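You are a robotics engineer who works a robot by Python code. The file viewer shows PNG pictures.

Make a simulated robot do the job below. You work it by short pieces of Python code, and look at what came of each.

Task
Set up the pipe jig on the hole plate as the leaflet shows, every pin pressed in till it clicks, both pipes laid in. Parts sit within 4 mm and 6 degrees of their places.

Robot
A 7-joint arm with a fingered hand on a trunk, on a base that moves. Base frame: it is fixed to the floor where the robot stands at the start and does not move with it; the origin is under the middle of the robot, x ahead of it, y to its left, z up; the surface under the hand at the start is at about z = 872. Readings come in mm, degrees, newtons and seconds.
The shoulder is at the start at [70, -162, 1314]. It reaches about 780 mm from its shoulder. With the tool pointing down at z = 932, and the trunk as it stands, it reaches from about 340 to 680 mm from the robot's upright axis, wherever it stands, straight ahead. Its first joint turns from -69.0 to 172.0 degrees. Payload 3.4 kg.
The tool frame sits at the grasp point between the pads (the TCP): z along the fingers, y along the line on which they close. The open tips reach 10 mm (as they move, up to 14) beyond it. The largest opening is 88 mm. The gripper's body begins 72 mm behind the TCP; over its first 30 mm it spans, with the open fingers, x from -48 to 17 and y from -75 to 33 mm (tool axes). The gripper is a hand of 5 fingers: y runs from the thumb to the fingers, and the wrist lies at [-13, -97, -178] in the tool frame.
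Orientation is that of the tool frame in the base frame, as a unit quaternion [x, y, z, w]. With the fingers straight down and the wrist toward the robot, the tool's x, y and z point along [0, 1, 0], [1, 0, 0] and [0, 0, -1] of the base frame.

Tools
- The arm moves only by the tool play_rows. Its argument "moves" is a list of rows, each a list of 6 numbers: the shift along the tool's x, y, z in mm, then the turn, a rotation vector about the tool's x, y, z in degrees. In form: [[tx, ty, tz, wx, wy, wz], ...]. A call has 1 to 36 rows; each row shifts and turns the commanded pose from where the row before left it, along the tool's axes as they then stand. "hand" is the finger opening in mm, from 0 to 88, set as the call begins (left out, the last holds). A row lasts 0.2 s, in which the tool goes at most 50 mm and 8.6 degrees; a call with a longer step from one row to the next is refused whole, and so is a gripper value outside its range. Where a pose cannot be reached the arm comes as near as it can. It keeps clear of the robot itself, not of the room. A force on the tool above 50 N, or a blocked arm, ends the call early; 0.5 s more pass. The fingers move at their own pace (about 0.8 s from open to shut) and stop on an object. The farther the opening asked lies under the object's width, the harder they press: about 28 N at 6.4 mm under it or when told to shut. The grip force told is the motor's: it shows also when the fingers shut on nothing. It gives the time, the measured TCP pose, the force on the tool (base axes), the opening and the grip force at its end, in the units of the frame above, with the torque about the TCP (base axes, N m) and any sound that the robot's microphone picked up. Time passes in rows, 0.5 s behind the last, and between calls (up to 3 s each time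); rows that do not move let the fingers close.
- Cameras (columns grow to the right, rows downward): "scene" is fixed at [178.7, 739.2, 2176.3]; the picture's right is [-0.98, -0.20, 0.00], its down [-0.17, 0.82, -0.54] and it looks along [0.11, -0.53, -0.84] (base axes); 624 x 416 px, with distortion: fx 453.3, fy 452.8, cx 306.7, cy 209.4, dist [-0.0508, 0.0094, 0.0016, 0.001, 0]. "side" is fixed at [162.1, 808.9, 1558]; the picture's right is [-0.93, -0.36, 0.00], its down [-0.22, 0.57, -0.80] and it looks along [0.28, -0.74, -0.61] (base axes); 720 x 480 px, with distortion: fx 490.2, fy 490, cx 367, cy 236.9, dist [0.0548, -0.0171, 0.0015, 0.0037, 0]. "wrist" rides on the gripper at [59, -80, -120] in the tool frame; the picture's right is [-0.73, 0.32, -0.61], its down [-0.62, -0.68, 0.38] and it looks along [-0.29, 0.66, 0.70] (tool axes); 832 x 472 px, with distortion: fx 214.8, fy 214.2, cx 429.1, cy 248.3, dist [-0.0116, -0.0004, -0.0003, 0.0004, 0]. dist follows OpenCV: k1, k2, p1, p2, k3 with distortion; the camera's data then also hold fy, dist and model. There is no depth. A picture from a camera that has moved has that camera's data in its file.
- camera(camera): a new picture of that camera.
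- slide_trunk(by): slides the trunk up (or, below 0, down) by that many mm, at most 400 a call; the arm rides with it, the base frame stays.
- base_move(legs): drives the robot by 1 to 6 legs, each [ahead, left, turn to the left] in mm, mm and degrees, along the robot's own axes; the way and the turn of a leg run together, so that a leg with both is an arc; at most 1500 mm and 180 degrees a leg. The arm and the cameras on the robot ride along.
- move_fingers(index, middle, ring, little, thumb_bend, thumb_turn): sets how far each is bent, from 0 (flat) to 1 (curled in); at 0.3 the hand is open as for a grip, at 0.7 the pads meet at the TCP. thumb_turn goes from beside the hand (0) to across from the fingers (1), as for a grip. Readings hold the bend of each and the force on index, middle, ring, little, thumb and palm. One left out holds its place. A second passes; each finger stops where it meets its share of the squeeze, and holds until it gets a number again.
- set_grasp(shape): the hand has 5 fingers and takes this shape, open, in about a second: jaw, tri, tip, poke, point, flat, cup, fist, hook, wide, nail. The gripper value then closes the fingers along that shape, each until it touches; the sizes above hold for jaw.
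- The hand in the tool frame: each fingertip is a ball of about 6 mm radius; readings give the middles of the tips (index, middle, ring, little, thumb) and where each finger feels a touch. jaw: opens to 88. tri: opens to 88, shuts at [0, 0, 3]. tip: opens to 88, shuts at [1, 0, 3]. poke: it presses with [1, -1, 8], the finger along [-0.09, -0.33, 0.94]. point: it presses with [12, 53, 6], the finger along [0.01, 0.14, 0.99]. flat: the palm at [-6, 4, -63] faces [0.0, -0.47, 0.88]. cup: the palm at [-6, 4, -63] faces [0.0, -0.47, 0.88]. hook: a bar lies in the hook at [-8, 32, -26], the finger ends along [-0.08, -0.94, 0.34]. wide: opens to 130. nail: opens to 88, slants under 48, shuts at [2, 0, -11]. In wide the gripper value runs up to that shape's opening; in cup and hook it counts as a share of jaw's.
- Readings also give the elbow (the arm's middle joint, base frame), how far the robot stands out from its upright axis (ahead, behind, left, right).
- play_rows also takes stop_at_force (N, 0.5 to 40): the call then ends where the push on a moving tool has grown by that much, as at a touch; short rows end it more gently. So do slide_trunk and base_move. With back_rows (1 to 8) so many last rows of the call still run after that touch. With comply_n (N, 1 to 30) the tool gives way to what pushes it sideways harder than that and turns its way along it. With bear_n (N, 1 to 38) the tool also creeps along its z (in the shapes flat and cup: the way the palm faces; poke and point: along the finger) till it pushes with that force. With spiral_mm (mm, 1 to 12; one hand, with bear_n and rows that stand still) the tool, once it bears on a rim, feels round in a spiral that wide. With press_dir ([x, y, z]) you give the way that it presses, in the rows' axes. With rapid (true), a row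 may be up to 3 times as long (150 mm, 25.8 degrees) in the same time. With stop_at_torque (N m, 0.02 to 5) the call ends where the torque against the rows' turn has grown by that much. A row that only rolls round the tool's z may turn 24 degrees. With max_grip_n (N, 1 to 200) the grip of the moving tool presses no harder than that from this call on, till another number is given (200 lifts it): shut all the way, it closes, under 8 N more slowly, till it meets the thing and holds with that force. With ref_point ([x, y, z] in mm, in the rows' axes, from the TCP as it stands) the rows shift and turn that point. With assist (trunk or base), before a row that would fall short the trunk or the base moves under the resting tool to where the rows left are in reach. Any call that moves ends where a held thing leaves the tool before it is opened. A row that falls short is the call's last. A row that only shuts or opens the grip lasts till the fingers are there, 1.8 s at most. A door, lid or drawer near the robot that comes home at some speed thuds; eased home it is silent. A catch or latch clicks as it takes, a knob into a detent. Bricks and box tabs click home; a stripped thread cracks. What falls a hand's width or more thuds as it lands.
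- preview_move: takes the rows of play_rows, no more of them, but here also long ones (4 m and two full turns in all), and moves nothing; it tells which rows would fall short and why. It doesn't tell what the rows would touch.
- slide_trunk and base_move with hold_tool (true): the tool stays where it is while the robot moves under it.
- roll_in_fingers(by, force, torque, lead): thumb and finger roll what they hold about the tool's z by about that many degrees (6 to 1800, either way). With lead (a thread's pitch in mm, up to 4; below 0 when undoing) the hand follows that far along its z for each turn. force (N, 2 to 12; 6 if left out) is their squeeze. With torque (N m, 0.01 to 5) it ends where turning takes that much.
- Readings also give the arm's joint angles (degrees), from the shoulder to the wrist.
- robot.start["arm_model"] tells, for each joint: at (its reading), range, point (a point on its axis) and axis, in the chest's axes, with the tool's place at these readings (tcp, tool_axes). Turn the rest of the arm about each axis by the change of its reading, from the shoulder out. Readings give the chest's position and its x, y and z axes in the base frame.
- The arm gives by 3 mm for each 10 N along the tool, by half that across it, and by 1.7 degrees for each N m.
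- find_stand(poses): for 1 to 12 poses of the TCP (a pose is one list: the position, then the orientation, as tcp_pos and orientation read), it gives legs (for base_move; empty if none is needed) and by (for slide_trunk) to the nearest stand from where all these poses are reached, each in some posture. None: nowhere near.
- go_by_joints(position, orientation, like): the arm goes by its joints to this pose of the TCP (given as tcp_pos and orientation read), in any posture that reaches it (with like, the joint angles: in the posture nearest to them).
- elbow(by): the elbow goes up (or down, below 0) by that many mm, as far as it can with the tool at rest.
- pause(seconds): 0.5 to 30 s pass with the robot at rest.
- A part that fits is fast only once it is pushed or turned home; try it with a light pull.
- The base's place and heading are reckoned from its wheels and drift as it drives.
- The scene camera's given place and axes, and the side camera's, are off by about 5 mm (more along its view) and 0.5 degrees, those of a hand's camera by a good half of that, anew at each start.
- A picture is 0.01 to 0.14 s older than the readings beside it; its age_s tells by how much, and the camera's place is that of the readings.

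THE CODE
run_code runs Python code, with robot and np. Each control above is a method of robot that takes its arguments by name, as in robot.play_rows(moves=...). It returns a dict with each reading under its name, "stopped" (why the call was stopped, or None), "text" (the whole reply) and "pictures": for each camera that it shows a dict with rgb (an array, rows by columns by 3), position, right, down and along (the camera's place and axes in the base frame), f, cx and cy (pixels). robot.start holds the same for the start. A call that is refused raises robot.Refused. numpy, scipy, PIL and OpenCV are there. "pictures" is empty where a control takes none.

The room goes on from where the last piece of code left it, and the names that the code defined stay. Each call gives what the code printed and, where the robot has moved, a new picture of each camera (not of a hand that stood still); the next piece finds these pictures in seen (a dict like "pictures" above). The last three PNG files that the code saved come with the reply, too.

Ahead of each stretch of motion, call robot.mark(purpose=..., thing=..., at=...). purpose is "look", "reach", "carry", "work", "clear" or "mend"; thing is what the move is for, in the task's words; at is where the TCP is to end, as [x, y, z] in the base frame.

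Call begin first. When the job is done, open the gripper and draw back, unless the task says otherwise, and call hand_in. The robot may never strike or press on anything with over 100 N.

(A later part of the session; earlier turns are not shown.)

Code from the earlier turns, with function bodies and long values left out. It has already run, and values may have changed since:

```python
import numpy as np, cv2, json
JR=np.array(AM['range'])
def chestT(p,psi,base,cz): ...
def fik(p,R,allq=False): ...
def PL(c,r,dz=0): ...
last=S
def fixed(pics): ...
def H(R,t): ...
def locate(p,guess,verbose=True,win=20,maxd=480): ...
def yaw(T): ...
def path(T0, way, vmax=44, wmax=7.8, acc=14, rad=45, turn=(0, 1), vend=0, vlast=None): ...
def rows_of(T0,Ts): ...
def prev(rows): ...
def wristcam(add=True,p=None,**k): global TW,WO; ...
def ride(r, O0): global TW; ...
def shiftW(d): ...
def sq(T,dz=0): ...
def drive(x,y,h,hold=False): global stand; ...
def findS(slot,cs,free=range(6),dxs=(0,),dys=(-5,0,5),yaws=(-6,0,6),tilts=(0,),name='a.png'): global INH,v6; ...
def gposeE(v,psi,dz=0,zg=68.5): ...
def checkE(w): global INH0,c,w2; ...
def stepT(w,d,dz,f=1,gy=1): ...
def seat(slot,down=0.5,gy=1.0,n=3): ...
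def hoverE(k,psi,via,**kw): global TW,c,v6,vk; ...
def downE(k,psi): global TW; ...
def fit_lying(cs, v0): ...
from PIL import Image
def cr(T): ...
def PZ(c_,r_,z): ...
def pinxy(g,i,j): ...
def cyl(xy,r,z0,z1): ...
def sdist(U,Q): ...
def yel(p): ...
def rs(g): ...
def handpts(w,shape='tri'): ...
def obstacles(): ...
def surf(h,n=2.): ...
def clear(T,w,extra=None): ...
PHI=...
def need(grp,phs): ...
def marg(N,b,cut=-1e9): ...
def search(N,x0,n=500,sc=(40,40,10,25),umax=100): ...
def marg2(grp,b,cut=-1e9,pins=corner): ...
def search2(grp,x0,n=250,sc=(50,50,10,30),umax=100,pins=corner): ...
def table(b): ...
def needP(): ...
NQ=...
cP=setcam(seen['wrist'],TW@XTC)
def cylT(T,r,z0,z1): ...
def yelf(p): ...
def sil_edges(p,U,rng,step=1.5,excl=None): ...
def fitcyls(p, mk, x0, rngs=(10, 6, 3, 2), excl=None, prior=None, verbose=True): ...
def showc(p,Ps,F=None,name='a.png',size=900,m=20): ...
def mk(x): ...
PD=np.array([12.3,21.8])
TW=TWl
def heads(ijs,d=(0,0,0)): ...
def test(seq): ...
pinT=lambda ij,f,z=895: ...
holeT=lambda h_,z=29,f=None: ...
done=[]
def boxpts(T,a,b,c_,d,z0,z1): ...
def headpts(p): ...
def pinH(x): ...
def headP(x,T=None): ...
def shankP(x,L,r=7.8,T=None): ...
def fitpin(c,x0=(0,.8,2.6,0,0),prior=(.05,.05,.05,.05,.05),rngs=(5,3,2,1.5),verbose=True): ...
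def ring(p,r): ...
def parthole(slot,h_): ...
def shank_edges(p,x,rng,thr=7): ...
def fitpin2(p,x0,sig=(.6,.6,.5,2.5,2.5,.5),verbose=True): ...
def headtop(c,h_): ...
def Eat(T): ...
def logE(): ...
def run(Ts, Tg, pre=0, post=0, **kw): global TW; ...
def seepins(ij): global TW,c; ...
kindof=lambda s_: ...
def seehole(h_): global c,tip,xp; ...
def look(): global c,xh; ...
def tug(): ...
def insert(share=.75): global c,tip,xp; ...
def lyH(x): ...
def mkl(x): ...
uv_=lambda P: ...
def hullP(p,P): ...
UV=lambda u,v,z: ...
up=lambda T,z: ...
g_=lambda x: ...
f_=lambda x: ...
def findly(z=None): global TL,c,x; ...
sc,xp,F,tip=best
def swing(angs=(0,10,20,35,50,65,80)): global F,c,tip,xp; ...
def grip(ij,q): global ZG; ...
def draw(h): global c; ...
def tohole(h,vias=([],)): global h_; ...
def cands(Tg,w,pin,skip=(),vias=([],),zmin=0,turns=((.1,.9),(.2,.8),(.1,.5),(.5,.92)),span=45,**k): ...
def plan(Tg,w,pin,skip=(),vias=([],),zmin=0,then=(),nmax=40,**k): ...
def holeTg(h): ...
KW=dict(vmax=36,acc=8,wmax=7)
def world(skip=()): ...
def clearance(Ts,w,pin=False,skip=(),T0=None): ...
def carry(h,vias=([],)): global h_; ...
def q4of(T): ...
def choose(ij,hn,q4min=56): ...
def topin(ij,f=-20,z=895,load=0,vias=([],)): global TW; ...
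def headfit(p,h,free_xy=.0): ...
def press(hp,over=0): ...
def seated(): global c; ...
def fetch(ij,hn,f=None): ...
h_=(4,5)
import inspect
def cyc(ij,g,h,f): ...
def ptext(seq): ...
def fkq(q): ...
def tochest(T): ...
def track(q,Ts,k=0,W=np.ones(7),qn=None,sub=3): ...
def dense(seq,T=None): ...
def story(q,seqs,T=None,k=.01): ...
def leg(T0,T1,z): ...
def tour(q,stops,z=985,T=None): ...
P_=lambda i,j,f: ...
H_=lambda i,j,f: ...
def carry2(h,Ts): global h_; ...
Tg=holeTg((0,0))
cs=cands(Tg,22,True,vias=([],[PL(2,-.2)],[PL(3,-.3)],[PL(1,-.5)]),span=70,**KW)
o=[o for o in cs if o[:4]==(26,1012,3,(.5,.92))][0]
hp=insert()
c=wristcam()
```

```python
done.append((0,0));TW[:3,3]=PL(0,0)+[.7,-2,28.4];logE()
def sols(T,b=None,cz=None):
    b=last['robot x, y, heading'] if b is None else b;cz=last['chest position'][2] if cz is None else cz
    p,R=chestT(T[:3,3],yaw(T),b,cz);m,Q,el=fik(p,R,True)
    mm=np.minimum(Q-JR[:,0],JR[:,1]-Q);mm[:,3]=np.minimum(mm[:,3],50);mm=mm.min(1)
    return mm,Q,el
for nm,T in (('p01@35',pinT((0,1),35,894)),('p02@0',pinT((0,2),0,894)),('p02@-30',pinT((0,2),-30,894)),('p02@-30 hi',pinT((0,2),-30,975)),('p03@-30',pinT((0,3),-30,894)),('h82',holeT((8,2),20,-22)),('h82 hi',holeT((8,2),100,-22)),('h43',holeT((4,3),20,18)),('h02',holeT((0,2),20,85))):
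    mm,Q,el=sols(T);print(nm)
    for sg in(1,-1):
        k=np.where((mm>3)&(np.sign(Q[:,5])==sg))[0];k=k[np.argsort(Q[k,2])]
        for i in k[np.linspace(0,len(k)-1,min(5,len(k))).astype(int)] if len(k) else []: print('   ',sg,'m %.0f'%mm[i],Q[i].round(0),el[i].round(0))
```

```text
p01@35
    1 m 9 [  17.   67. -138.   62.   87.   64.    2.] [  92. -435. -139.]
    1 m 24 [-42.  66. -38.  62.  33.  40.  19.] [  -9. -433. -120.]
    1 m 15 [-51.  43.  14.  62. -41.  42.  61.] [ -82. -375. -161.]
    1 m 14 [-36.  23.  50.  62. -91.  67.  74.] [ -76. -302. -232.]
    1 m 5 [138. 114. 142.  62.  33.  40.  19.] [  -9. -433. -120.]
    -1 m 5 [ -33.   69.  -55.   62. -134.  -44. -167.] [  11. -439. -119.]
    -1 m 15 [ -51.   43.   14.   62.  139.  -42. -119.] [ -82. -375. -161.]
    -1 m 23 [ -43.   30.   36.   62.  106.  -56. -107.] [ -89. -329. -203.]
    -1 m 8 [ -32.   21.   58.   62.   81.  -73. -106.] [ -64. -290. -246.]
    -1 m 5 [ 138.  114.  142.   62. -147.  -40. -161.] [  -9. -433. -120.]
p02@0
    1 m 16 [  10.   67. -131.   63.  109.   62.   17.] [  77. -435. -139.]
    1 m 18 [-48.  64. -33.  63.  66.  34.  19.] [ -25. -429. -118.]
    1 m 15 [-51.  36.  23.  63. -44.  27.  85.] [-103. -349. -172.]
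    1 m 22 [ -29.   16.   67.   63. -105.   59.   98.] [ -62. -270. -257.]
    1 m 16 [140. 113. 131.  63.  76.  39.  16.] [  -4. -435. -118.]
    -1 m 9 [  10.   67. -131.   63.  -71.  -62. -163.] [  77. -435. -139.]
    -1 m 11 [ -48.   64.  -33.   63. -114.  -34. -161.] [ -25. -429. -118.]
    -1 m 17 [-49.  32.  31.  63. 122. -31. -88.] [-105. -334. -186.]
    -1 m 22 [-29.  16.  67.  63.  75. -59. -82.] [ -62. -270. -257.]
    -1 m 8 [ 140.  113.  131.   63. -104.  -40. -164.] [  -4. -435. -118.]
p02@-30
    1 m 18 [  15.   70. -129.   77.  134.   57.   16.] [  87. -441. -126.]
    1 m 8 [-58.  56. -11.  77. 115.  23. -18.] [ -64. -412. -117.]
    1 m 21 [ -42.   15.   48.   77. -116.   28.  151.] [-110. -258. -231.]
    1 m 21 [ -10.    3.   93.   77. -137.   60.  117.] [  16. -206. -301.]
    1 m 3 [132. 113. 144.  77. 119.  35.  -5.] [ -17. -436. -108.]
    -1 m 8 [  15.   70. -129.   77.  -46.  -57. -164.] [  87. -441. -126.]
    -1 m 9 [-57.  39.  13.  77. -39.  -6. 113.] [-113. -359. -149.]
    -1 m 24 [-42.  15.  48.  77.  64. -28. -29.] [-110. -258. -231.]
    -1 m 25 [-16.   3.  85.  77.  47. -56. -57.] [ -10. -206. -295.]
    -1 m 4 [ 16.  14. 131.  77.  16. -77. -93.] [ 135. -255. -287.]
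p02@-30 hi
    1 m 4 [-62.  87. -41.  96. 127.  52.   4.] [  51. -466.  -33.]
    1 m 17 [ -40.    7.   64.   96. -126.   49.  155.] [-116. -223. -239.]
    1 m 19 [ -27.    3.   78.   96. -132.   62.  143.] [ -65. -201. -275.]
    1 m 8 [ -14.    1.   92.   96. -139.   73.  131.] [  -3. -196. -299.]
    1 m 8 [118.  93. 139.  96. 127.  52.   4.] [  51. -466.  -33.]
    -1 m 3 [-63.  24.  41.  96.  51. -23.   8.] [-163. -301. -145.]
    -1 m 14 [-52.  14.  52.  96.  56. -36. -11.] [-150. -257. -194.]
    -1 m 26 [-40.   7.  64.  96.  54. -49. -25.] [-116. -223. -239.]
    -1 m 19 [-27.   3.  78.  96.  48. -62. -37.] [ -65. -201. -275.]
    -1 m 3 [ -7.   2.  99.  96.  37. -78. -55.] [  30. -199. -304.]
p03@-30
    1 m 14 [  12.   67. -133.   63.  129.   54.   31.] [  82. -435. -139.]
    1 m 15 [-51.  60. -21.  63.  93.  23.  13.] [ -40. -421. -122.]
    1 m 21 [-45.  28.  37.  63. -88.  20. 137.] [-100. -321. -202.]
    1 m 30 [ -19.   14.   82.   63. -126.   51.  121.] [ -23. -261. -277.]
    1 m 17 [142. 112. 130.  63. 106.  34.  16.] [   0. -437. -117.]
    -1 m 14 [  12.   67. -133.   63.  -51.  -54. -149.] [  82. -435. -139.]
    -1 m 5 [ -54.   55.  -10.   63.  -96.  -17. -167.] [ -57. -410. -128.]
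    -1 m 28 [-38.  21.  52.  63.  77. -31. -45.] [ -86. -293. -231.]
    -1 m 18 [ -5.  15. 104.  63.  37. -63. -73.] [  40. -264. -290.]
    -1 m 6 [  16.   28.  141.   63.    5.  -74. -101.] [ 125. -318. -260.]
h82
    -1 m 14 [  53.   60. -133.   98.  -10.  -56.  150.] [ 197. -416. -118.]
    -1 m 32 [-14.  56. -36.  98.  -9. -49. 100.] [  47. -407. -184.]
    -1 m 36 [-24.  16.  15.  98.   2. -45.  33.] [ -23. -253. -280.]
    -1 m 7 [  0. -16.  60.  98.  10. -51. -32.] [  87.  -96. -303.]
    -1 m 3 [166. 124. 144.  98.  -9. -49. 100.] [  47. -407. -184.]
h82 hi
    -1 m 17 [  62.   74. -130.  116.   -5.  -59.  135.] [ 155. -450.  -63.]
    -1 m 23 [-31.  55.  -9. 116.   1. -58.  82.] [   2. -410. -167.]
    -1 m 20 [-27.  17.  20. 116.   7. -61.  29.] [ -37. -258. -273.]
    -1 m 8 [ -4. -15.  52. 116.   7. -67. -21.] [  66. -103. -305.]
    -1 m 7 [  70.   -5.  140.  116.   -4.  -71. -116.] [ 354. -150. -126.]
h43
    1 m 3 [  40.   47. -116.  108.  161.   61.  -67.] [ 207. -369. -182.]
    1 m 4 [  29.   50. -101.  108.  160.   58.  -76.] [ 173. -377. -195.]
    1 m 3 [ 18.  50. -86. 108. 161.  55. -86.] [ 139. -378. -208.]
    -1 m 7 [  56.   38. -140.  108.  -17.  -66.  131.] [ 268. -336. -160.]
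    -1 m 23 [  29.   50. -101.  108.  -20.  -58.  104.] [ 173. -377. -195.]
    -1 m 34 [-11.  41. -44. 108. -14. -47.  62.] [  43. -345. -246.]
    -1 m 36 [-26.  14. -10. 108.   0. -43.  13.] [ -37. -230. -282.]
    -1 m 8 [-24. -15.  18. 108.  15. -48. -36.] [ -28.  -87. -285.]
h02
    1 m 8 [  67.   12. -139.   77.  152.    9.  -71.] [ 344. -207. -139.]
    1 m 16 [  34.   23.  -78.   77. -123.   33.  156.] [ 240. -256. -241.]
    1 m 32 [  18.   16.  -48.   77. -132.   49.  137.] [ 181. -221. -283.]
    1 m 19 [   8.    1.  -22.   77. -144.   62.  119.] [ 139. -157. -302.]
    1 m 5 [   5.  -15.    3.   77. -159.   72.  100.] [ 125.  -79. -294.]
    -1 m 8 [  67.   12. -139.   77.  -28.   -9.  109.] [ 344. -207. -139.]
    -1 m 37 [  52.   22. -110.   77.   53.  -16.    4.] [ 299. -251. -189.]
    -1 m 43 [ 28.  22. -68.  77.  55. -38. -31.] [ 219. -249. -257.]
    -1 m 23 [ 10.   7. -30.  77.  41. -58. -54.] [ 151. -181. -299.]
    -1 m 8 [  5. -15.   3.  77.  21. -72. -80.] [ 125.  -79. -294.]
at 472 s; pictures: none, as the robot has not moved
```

```python
q0=last['joint angles'];print(last['elbow'])
def coarse(Ts,n=2): return Ts[n-1:-1:n]+[Ts[-1]]
def seqT(T,seq):
    Ts=[]
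    for T1 in seq: Ts+=path(T,[T1],vmax=140,wmax=30,acc=400);T=T1
    return Ts
for ij,f in (((0,1),35),((0,1),50),((0,2),0)):
  Tg=pinT(ij,f,894)
  for via in ([],[PL(3,-.5)],[PL(0,4)],[PL(7,-.5)]):
    for turn in ((.1,.5),(.1,.9),(.5,.92)):
        z=1005;Ts=path(TW,[np.r_[TW[:2,3],z]]+[np.r_[v[:2],z] for v in via]+[np.r_[Tg[:2,3],z],Tg],rad=26,turn=turn,acc=12)
        Q=track(q0,Ts,.01)
        rest=seqT(Tg,[up(Tg,90),holeT((8,2),110,-22),holeT((8,2),18,-22)])
        rr=rows_of(TW,(Ts if len(Ts)+len(rest)<=36 else coarse(Ts))+rest)
        print(ij,f,[np.round(uv_(v)[:2]) for v in via],turn,len(Ts),Q[-1].round(0),'min|j6| %.0f'%np.abs(Q[:,5]).min(),str(prev(rr))[:50])
```

```text
[386.5, -218.6, 1272.2]
(0, 1) 35 [] (0.1, 0.5) 23 [  15.   68. -133.   62.   84.   62.    2.    0.] min|j6| 8 None
(0, 1) 35 [] (0.1, 0.9) 23 [  15.   68. -133.   62.   84.   62.    2.    0.] min|j6| 4 None
(0, 1) 35 [] (0.5, 0.92) 23 [ 135.  147. -147.   62.  111.  -53. -108.   11.] min|j6| 0 None
(0, 1) 35 [array([175.,  50.])] (0.1, 0.5) 24 [  15.   68. -133.   62.   84.   62.    2.    0.] min|j6| 3 None
(0, 1) 35 [array([175.,  50.])] (0.1, 0.9) 24 [-48.  36.  25.  62. -59.  48.  68.   0.] min|j6| 0 None
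(0, 1) 35 [array([175.,  50.])] (0.5, 0.92) 24 [ 135.  147. -147.   62.  111.  -53. -108.   11.] min|j6| 13 None
(0, 1) 35 [array([-50., 200.])] (0.1, 0.5) 26 [  15.   68. -133.   62.   84.   62.    2.    0.] min|j6| 8 None
(0, 1) 35 [array([-50., 200.])] (0.1, 0.9) 26 [  15.   68. -133.   62.   84.   62.    2.    0.] min|j6| 8 None
(0, 1) 35 [array([-50., 200.])] (0.5, 0.92) 26 [  13.   68. -130.   62.   83.   62.    2.    0.] min|j6| 8 None
(0, 1) 35 [array([ 175., -150.])] (0.1, 0.5) 25 [  15.   68. -133.   62.   84.   62.    2.    0.] min|j6| 2 None
(0, 1) 35 [array([ 175., -150.])] (0.1, 0.9) 25 [ 135.  147. -147.   62.  111.  -53. -108.   11.] min|j6| 13 None
(0, 1) 35 [array([ 175., -150.])] (0.5, 0.92) 25 [ 135.  147. -147.   62.  111.  -53. -108.   11.] min|j6| 13 None
(0, 1) 50 [] (0.1, 0.5) 23 [  15.   67. -133.   56.   71.   63.    1.    0.] min|j6| 7 None
(0, 1) 50 [] (0.1, 0.9) 23 [  14.   67. -131.   56.   70.   62.    1.    0.] min|j6| 2 None
(0, 1) 50 [] (0.5, 0.92) 23 [ 140.  145. -147.   56.  105.  -65. -119.    0.] min|j6| 1 None
(0, 1) 50 [array([175.,  50.])] (0.1, 0.5) 24 [  15.   67. -133.   56.   71.   63.    1.    0.] min|j6| 7 None
(0, 1) 50 [array([175.,  50.])] (0.1, 0.9) 24 [ 140.  145. -147.   56.  105.  -65. -119.    0.] min|j6| 7 None
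(0, 1) 50 [array([175.,  50.])] (0.5, 0.92) 24 [ 140.  145. -147.   56.  105.  -65. -119.    0.] min|j6| 13 None
(0, 1) 50 [array([-50., 200.])] (0.1, 0.5) 26 [  15.   67. -131.   56.   70.   63.    1.    0.] min|j6| 8 None
(0, 1) 50 [array([-50., 200.])] (0.1, 0.9) 26 [  14.   67. -130.   56.   70.   62.    2.    0.] min|j6| 8 None
(0, 1) 50 [array([-50., 200.])] (0.5, 0.92) 26 [  13.   68. -127.   56.   68.   61.    2.    0.] min|j6| 8 None
(0, 1) 50 [array([ 175., -150.])] (0.1, 0.5) 25 [ 140.  145. -147.   56.  105.  -65. -119.    0.] min|j6| 9 None
(0, 1) 50 [array([ 175., -150.])] (0.1, 0.9) 25 [ 140.  145. -147.   56.  105.  -65. -119.    0.] min|j6| 13 None
(0, 1) 50 [array([ 175., -150.])] (0.5, 0.92) 25 [ 140.  145. -147.   56.  105.  -65. -119.    0.] min|j6| 13 None
(0, 2) 0 [] (0.1, 0.5) 27 [  11.   67. -132.   63.  110.   62.   17.    0.] min|j6| 8 None
(0, 2) 0 [] (0.1, 0.9) 24 [  11.   67. -132.   63.  109.   62.   17.    0.] min|j6| 6 None
(0, 2) 0 [] (0.5, 0.92) 27 [ 132.  147. -147.   63.  119.  -32.  -87.   26.] min|j6| 2 None
(0, 2) 0 [array([175.,  50.])] (0.1, 0.5) 28 [  11.   67. -132.   63.  109.   62.   17.    0.] min|j6| 4 None
(0, 2) 0 [array([175.,  50.])] (0.1, 0.9) 25 [  11.   67. -132.   63.  109.   62.   17.    0.] min|j6| 1 None
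(0, 2) 0 [array([175.,  50.])] (0.5, 0.92) 27 [ 132.  147. -147.   63.  119.  -32.  -87.   26.] min|j6| 14 None
(0, 2) 0 [array([-50., 200.])] (0.1, 0.5) 29 [-28.  70. -70.  63.  86.  46.  14.   0.] min|j6| 7 None
(0, 2) 0 [array([-50., 200.])] (0.1, 0.9) 27 [  11.   67. -132.   63.  109.   62.   17.    0.] min|j6| 8 None
(0, 2) 0 [array([-50., 200.])] (0.5, 0.92) 29 [   9.   68. -129.   63.  108.   61.   17.    0.] min|j6| 8 None
(0, 2) 0 [array([ 175., -150.])] (0.1, 0.5) 28 [  11.   67. -133.   63.  110.   62.   17.    0.] min|j6| 3 None
(0, 2) 0 [array([ 175., -150.])] (0.1, 0.9) 26 [  11.   67. -132.   63.  109.   62.   17.    0.] min|j6| 3 None
(0, 2) 0 [array([ 175., -150.])] (0.5, 0.92) 28 [ 132.  147. -147.   63.  119.  -32.  -87.   26.] min|j6| 13 None
at 472 s; pictures: scene, wrist, side
```

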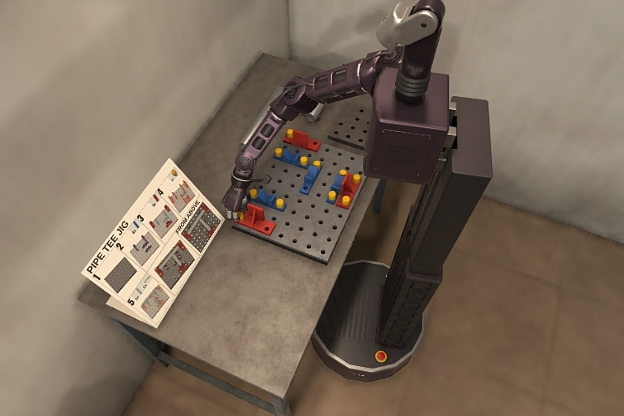

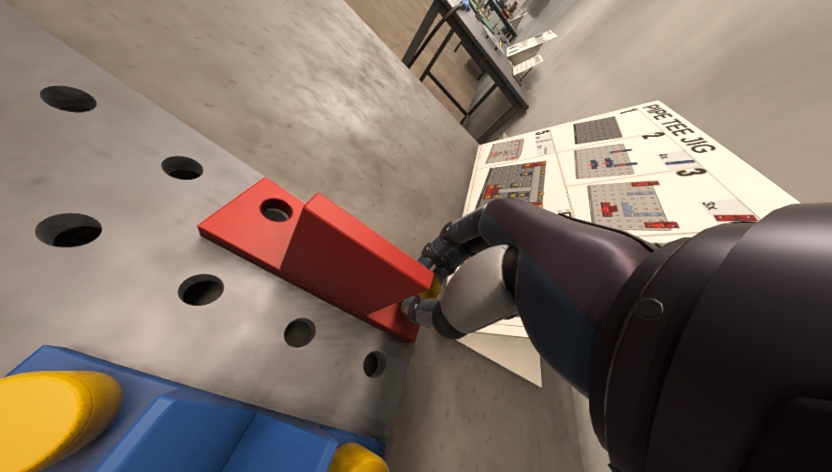

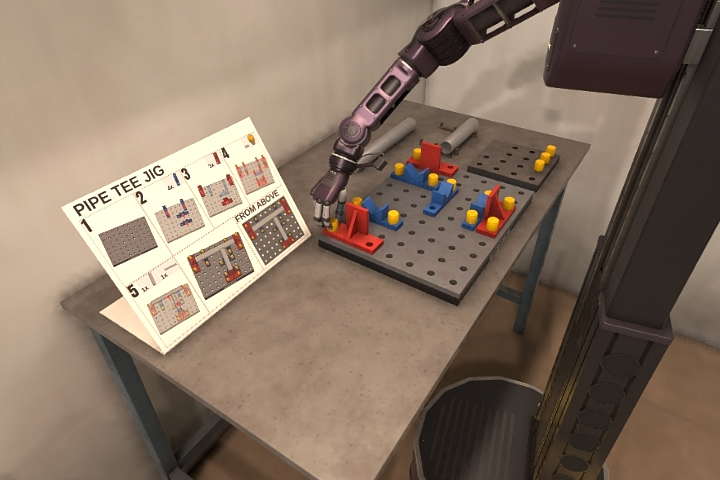

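```python
PHI[(0,2)]=86
robot.mark(purpose='clear',thing='pin',at=(TW[:3,3]+[0,0,40]).round().tolist())
q=topin((0,1),38,z=893.7,load=last['force'][2],vias=([],[PL(3,-.3)]));assert np.linalg.norm(q[:2])<6
grip((0,1),q);draw((0,2))
```

```text
plan (21, 956, 1, (0.1, 0.9))
stopped None; time 478.1; tcp_pos [147.7, -480.5, 897.1]; force [-0.2, 0.0, 0.6]; torque [-0.04, -0.01, 0.02]; grip_width 38.8; finger_force 0.0; finger forces [0.1, 0.0, 0.0, 0.0, 0.0, 0.0]; joint angles [-4.9, 72.8, -99.0, 63.5, 66.6, 52.7, 3.4]; cz 1440.3
hand off plan [ 0.9 -1.   1. ] r 12.4 n [89] mad 0.12
pin top in tool [ 1.44  0.14 -5.71]
stopped None; time 479.8; tcp_pos [148.3, -482.3, 895.7]; force [0.0, 0.0, 0.7]; torque [0.0, 0.02, 0.0]; grip_width 19.4; finger_force 8.7; finger forces [4.2, 2.9, 0.0, 0.0, 7.1, 0.0]; joint angles [-5.0, 72.6, -99.0, 63.2, 66.6, 52.9, 3.4]; cz 1440.3
  * mean force [-0.42, -0.03, 0.35]
  * touch [[5.3, 12.4, 2.8], [-5.1, 11.1, 2.8], None, None, [-0.3, -11.5, 1.3]]
hand off plan [ 0.4 -1.5 -1.5] r 12.3 n [71] mad 0.11
gripped [ 1.82  0.75 -7.22] [[6.9, 16.0, 2.9], [-6.6, 15.0, 3.0]] [-0.3, -16.2, 1.7]
stopped None; time 481.1; tcp_pos [147.1, -481.4, 921.8]; force [-0.4, 0.7, -0.8]; torque [0.02, -0.03, -0.04]; grip_width 18.9; finger_force 9.9; finger forces [4.5, 3.2, 0.0, 0.0, 8.0, 0.0]; joint angles [-5.7, 78.4, -98.3, 71.4, 67.6, 52.2, 0.3]; cz 1440.3
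  * touch [[5.8, 12.4, 3.4], [-6.2, 10.9, 2.6], None, None, [-0.1, -11.5, 1.1]]
drawn [ 2.08  0.43  1.55 -1.75 -0.74] [[8.1, 15.9, 3.0], [-7.7, 15.1, 2.9]] [-0.3, -16.2, 1.7]
Traceback (most recent call last):
  File "code225", line 4, in <module>
    grip((0,1),q);draw((0,2))
                  ~~~~^^^^^^^
  File "code173", line 17, in draw
    assert abs(xh[0])<2 and np.abs(xh[3:]).max()<6
           ^^^^^^^^^^^^^^^^^^^^^^^^^^^^^^^^^^^^^^^
AssertionError
at 481 s; pictures: scene, wrist, side, a.png
```

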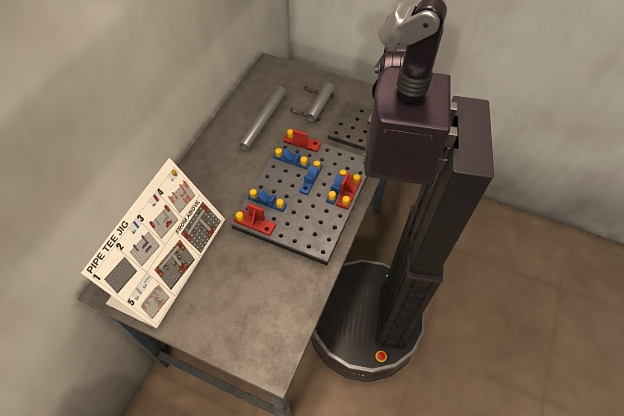

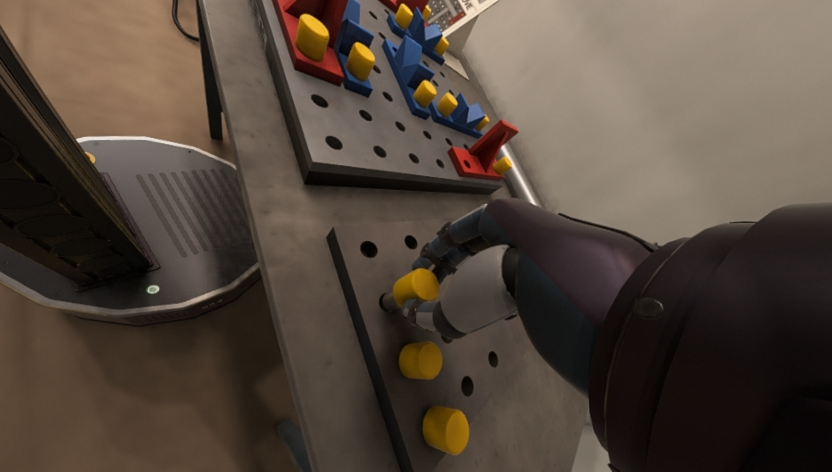

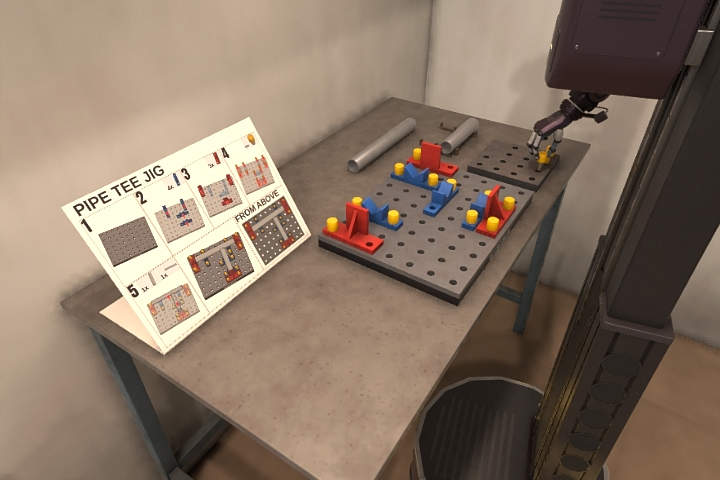

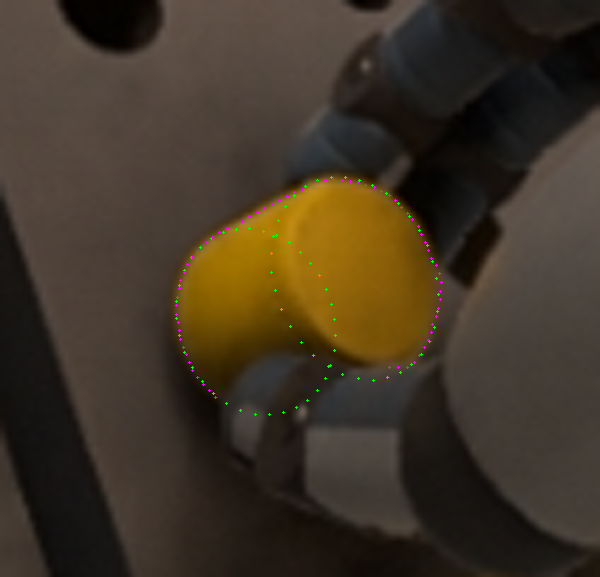

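```python
PHI[(8,2)]=-22;PHI[(4,3)]=20
for h in ((8,2),(4,3),(0,2)):
    Tg=holeTg(h);cs=cands(Tg,22,True,vias=([],),span=30,**KW);sn=set()
    for o in cs:
        if (o[2],o[3]) in sn: continue
        sn.add((o[2],o[3]));Q=track(last['joint angles'],o[4],.01)
        print(h,o[:4],str(prev(rows_of(TW,o[4]+[up(Tg,-48)])))[:70],'min|j6| %.0f'%np.abs(Q[:,5]).min(),Q[-1].round(0))
    print(test([shiftW([0,0,55]),holeT(h,110),holeT(h,18)]))
```

```text
(8, 2) (16, 963, 0, (0.1, 0.9)) row 13, 14 (row 13: joint 5, 7 at its end (1 is at the shoulder); shor min|j6| 38 [ 17.  72. -79. 110. 164.  57. -59.  26.]
(8, 2) (17, 963, 0, (0.2, 0.8)) row 13, 14, 15 (row 13: joint 5 at its end (1 is at the shoulder); sho min|j6| 38 [ 17.  72. -79. 110. 164.  57. -58.  26.]
(8, 2) (19, 963, 0, (0.1, 0.5)) row 15, 16, 17 (row 15: joint 5 at its end (1 is at the shoulder); sho min|j6| 46 [ 17.  72. -79. 110. 164.  57. -59.  26.]
(8, 2) (19, 963, 0, (0.5, 0.92)) None min|j6| 27 [ 17.  72. -79. 110. 164.  57. -59.  26.]
(6, 'row 4, 5, 6 (row 4: joint 5, 7 at its end (1 is at the shoulder); short by 22.0 mm and 5.0 degrees; another posture of the arm reaches the last pose; with assist the robot looks for a place from which the rows are in reach)')
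(4, 3) (19, 995, 0, (0.1, 0.9)) row 15, 16 (row 15: joint 3, 5 at its end (1 is at the shoulder); shor min|j6| 35 [ 21.  55. -86. 119. 164.  60. -91.   5.]
(4, 3) (19, 995, 0, (0.2, 0.8)) row 15, 17 (row 15: joint 3, 5 at its end (1 is at the shoulder); shor min|j6| 35 [ 21.  55. -86. 119. 164.  60. -91.   5.]
(4, 3) (19, 995, 0, (0.1, 0.5)) row 15, 17 (row 15: joint 5 at its end (1 is at the shoulder); short b min|j6| 40 [ 21.  55. -86. 119. 164.  60. -91.   5.]
(4, 3) (19, 995, 0, (0.5, 0.92)) row 15, 17 (row 15: joint 5 at its end (1 is at the shoulder); short b min|j6| 29 [ 21.  55. -86. 119. 164.  60. -91.   5.]
(7, 'row 5 (row 5: joint 3, 5 at its end (1 is at the shoulder); short by 18.0 mm and 1.0 degrees; another posture of the arm reaches the last pose; with assist the robot looks for a place from which the rows are in reach)')
(0, 2) (24, 995, 0, (0.1, 0.9)) None min|j6| 12 [  77.   12. -144.   87.  157.   12.  -70.    0.]
(0, 2) (24, 995, 0, (0.2, 0.8)) None min|j6| 12 [  77.   12. -144.   87.  157.   12.  -70.    0.]
(0, 2) (25, 995, 0, (0.1, 0.5)) None min|j6| 6 [  37.   27.  -78.   88. -126.   39.  164.    0.]
(0, 2) (25, 995, 0, (0.5, 0.92)) None min|j6| 12 [  77.   12. -144.   87.  157.   12.  -70.    0.]
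(8, None)
at 481 s; pictures: scene, wrist, side
```

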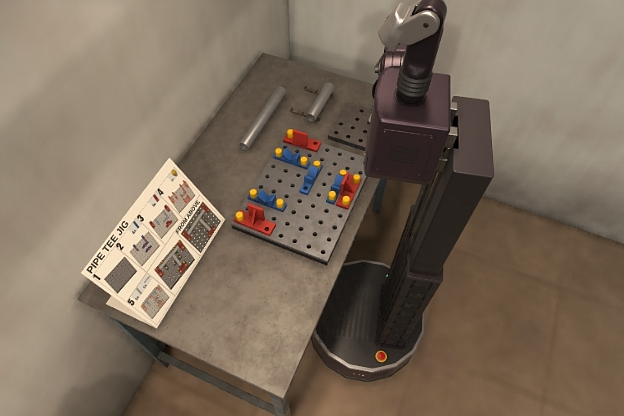

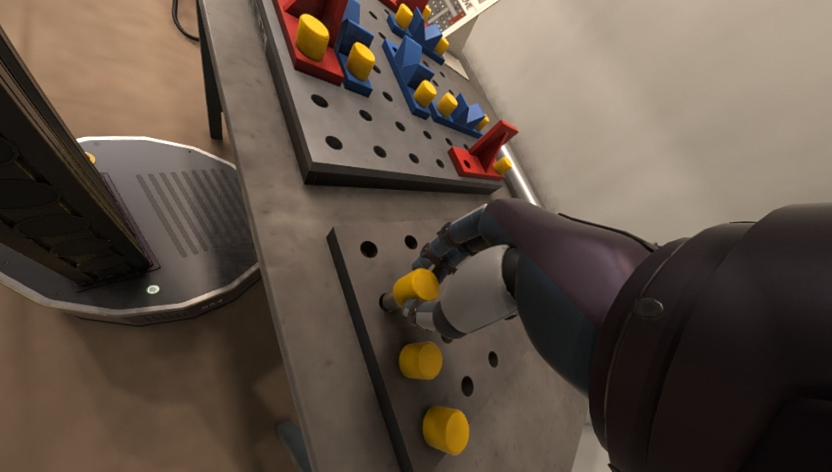

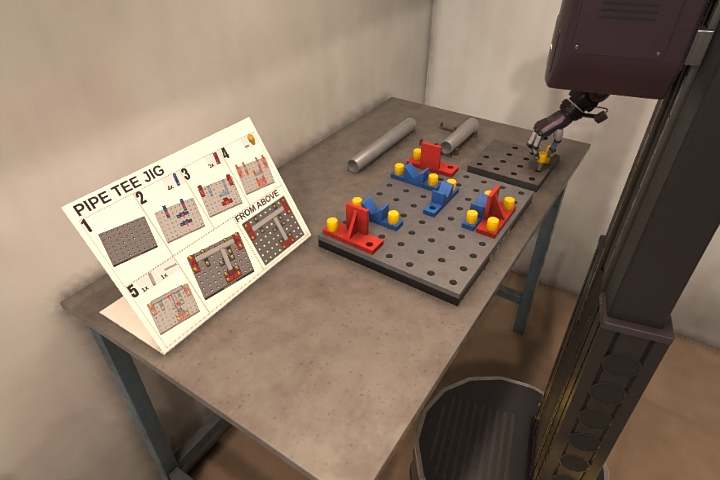

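```python
Tg=holeTg((0,2));cs=cands(Tg,22,True,vias=([],[PL(3,3.6)],[PL(1,3)]),span=30,**KW)
for o in cs[:12]: print(o[:4],str(prev(rows_of(TW,o[4]+[up(Tg,-48)])))[:70],clearance(o[4],22,True)[3:-3].min(0))
```

```text
(24, 987, 1, (0.1, 0.9)) None [16.   15.52]
(24, 987, 1, (0.2, 0.8)) None [16.   15.52]
(24, 987, 1, (0.1, 0.5)) None [16.   15.51]
(24, 987, 1, (0.5, 0.92)) None [16.   15.47]
(24, 987, 2, (0.1, 0.9)) None [16.   16.29]
(24, 987, 2, (0.2, 0.8)) None [16.   16.29]
(24, 987, 2, (0.5, 0.92)) None [16.   16.24]
(24, 995, 0, (0.1, 0.9)) None [16. 19.]
(24, 995, 0, (0.2, 0.8)) None [16. 19.]
(25, 987, 2, (0.1, 0.5)) None [16.   16.38]
(25, 995, 0, (0.1, 0.5)) None [16.   18.87]
(25, 995, 0, (0.5, 0.92)) None [16.   18.81]
at 481 s; pictures: scene, wrist, side
```

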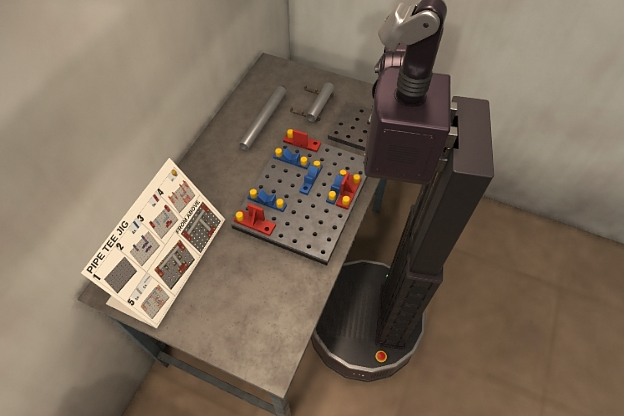

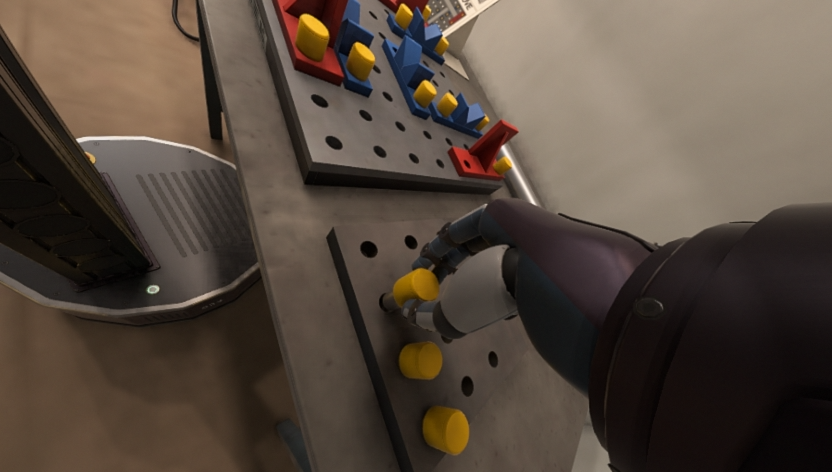

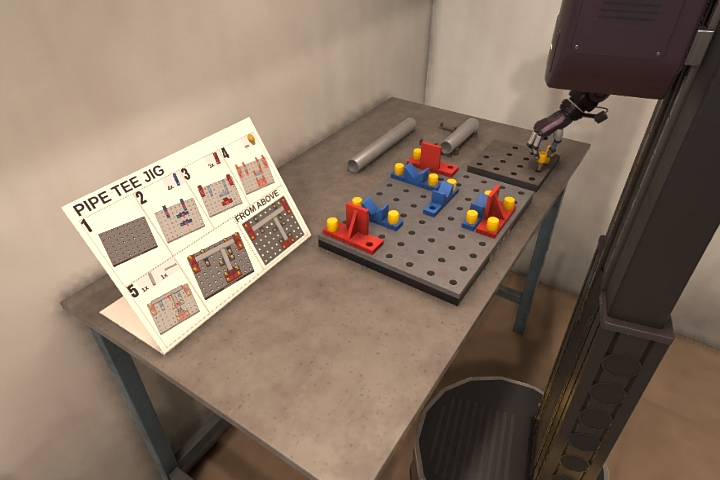

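```python
o=[o for o in cs if o[:4]==(24,995,0,(.1,.9))][0]
d=carry2((0,2),o[4])
```

```text
stopped None; time 487.4; tcp_pos [454.5, 22.6, 950.3]; force [0.0, -0.2, 0.3]; torque [0.0, 0.01, 0.01]; grip_width 19.5; finger_force 10.6; finger forces [5.1, 4.5, 0.0, 0.0, 8.4, 0.0]; joint angles [77.4, 12.1, -144.5, 89.1, 157.9, 13.2, -71.0]; cz 1439.1
  * touch [[5.6, 11.2, 3.0], [-5.0, 11.2, 3.0], None, None, [-1.4, -12.5, 2.1]]
locate n 10 good 10 med px 0.16 vs guess [-3.7  -1.16 -0.53  0.07  0.37 -0.15] sd [0.32 0.36 0.33 0.1  0.13 0.05]
01 flat OFF [-0.27  0.72  0.   -0.95] holes [array([-0.45, -0.09]), array([-0.09,  1.53])]
pin [ 1.34  0.67  2.14  0.42 -0.11  0.27] n 61 28 tip in tool [ 1.26  0.38 40.94]
tip - part hole [-3.47  0.66 11.34] part hole - plate hole [-0.09  1.53] TCP - hole [-2.73  1.38 64.48]
at 487 s; pictures: scene, wrist, side, b.png
```

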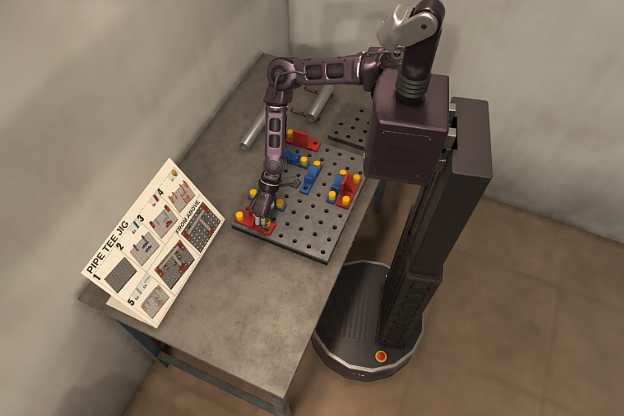

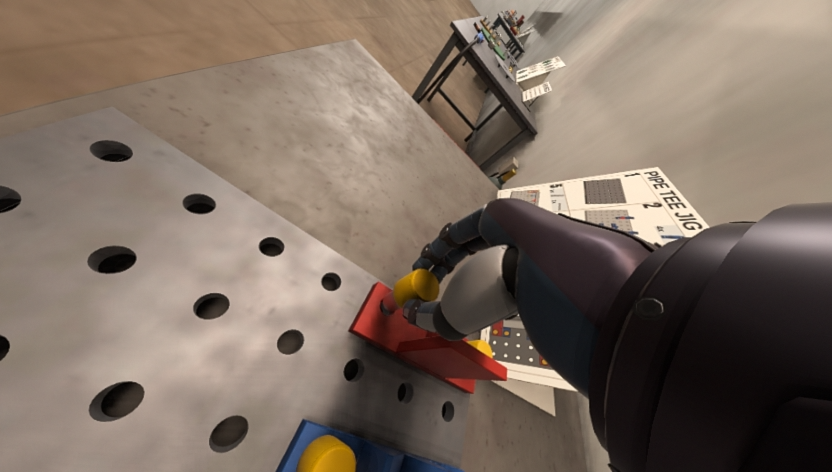

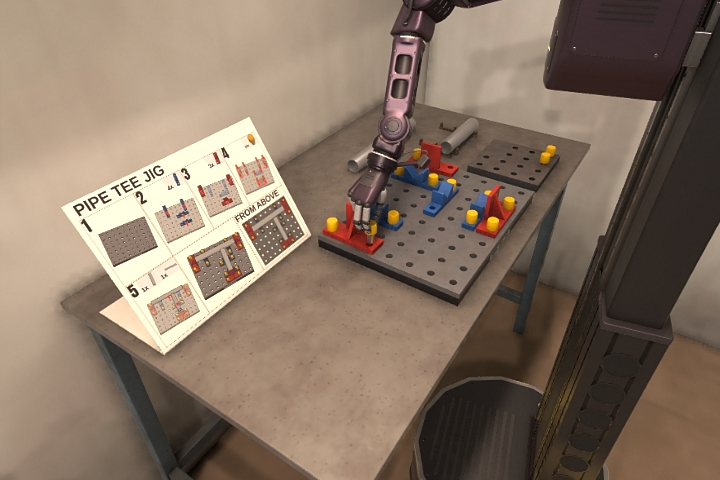

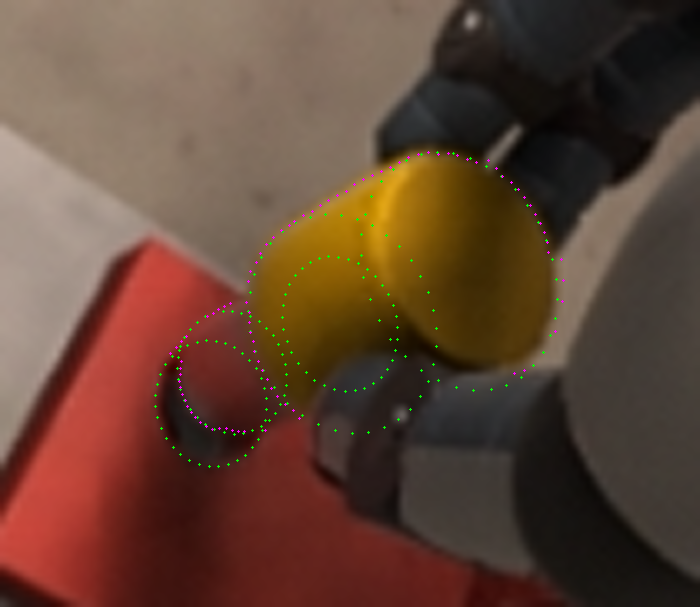

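```python
hp=insert(share=.6);press(hp)
c=wristcam();print(TW[:3,3]-PL(*h_),headtop(c,h_))
```

```text
pin [ 1.5   0.49  1.9   0.28 -0.25  0.22] n 62 28 tip in tool [ 1.33  0.3  40.7 ]
aim [ 3.59 -1.22  0.  ] tip height 22.1
stopped None; time 488.8; tcp_pos [458.2, 21.5, 931.5]; force [0.2, -1.1, 1.9]; torque [-0.06, 0.0, -0.02]; grip_width 19.5; finger_force 10.5; finger forces [5.2, 3.5, 0.0, 0.0, 9.3, 0.0]; joint angles [73.7, 12.3, -142.6, 83.9, 155.5, 10.6, -70.9]; cz 1439.2
  * touch [[5.4, 13.1, 3.6], [-6.2, 10.8, 3.6], None, None, [0.2, -11.2, 2.1]]
head over hole [ 0.2   1.26 46.65]
stopped None; time 490.6; tcp_pos [457.6, 19.5, 911.4]; force [-2.9, -4.7, 23.5]; torque [-0.03, 0.02, -0.01]; grip_width 19.1; finger_force 20.2; finger forces [11.1, 8.6, 0.1, 0.0, 23.9, 0.1]; joint angles [68.8, 12.4, -139.9, 78.1, 152.0, 8.3, -70.8]; cz 1438.3
  * touch [[5.9, 11.2, 1.6], [-6.0, 9.8, 3.9], None, None, [-1.4, -12.2, 1.9]]
  * heard snap
  (pose from readings) [-1.42 -1.92  8.37]
stopped None; time 491.7; tcp_pos [457.6, 19.3, 913.1]; force [-2.0, -1.8, -2.9]; torque [0.02, 0.01, 0.01]; grip_width 17.9; finger_force 19.5; finger forces [9.9, 7.4, 0.0, 0.0, 18.2, 0.0]; joint angles [69.8, 12.5, -140.6, 79.4, 152.3, 8.9, -70.4]; cz 1437.5
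  * mean force [-2.24, -0.77, -2.91]
  * touch [[5.2, 11.9, 2.7], [-6.6, 11.2, 2.7], None, None, [-0.2, -12.5, 2.0]]
  (pose from readings) [ 0.11 -0.18 -9.43]
locate n 8 good 8 med px 0.06 vs guess [ 1.53 -1.52  1.28 -0.14 -0.01  0.  ] sd [0.23 0.25 0.19 0.09 0.1  0.04]
[ 1.14 -1.22 27.87] (array([35.9, 12. ]), 59)
at 492 s; pictures: scene, wrist, side
```

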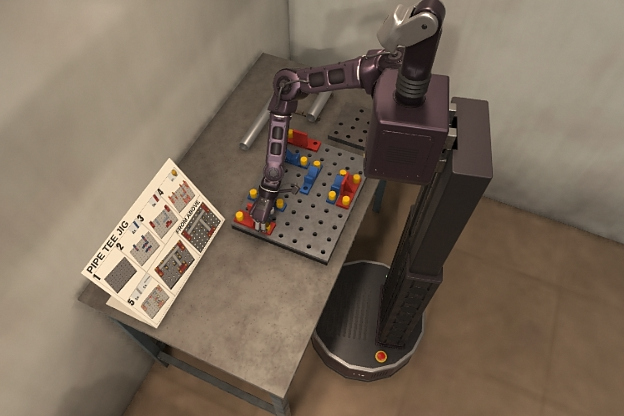

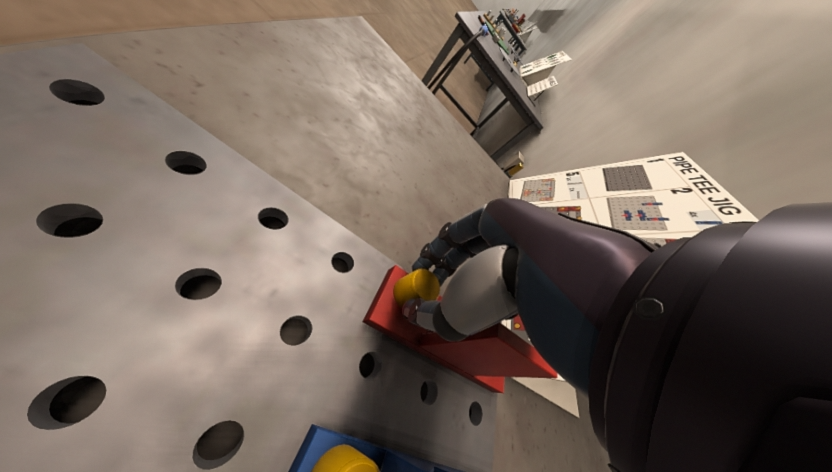

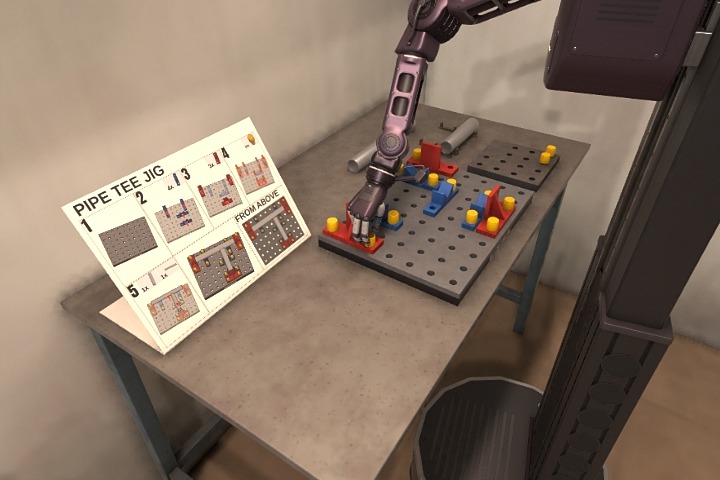

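```python
x,F=headfit(c,h_);print(x)
showc(c,[cylT(H(np.eye(3),PL(*h_,34.5)),12.3,-PD[1],0)],F,size=700,m=25,name='b.png')
print(NQ if 'NQ' in globals() else None)
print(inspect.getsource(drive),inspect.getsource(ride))
```

```text
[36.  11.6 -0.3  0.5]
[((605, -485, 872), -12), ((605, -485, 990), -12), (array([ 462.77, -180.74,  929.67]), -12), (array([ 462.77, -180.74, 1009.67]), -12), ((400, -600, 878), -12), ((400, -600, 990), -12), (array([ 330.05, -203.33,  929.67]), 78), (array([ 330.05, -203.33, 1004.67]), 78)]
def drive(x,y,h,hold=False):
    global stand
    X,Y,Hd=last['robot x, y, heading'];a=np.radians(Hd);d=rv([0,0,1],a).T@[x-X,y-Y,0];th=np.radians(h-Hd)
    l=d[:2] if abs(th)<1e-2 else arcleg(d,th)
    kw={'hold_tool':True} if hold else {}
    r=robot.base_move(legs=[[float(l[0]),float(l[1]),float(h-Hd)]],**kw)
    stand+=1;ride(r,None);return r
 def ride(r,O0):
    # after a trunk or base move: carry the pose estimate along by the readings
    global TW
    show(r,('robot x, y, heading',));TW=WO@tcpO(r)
at 492 s; pictures: b.png
```

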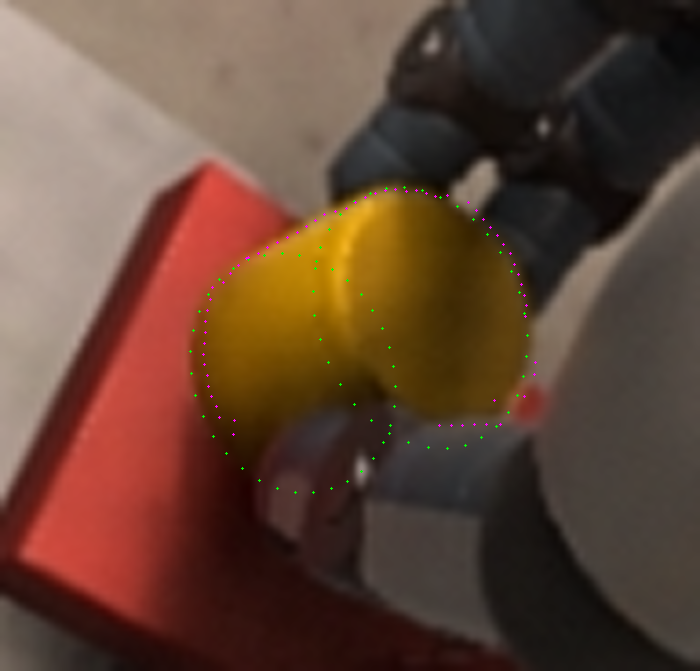

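```python
done.append((0,2));logE()
sc,sd_=fixed(seen)
def crop2(p,P,m=25,size=640):
    return showc(p,[np.array(P,float)],None,size=size,m=m,name=None)
ims=[crop2(p,[[637.9,-318.7,872],[570,-650,872],[415.9,-512.7,877.8],[380,-700,877]],m=25,size=900) for p in (fixed(robot.start['pictures'])[1],cP,cSP)]
for i,im in enumerate(ims): Image.fromarray(im).save('p%d.png'%i)
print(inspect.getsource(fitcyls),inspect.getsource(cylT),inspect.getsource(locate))
```

```text
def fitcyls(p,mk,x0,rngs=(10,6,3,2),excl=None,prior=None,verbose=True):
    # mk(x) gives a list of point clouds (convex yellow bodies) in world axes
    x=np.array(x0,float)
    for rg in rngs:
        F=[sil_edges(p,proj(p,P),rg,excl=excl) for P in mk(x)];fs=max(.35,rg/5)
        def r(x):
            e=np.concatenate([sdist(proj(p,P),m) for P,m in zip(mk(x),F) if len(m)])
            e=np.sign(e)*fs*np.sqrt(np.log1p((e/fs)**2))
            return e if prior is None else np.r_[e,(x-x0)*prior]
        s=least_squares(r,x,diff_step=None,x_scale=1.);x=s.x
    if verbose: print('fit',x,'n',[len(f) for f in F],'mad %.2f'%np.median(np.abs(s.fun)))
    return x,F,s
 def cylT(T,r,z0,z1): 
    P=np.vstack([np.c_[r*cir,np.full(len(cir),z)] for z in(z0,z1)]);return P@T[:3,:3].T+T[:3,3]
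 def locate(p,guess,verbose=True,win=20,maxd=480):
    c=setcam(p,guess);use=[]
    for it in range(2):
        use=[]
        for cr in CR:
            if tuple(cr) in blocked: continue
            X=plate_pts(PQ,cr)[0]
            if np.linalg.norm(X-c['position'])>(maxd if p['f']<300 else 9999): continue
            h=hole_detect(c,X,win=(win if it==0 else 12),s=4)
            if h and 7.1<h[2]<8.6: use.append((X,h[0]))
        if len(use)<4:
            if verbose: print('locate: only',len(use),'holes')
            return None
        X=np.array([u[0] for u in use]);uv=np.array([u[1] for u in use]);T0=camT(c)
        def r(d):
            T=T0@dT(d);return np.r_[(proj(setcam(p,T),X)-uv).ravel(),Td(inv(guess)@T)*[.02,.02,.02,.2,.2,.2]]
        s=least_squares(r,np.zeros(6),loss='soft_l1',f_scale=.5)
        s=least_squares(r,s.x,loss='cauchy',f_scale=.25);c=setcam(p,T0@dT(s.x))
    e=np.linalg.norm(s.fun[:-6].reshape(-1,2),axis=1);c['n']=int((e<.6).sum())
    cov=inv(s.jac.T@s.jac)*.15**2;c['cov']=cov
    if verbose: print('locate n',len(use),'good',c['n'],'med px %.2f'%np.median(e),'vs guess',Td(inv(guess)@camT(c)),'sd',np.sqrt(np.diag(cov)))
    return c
at 492 s; pictures: p0.png, p1.png, p2.png
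```

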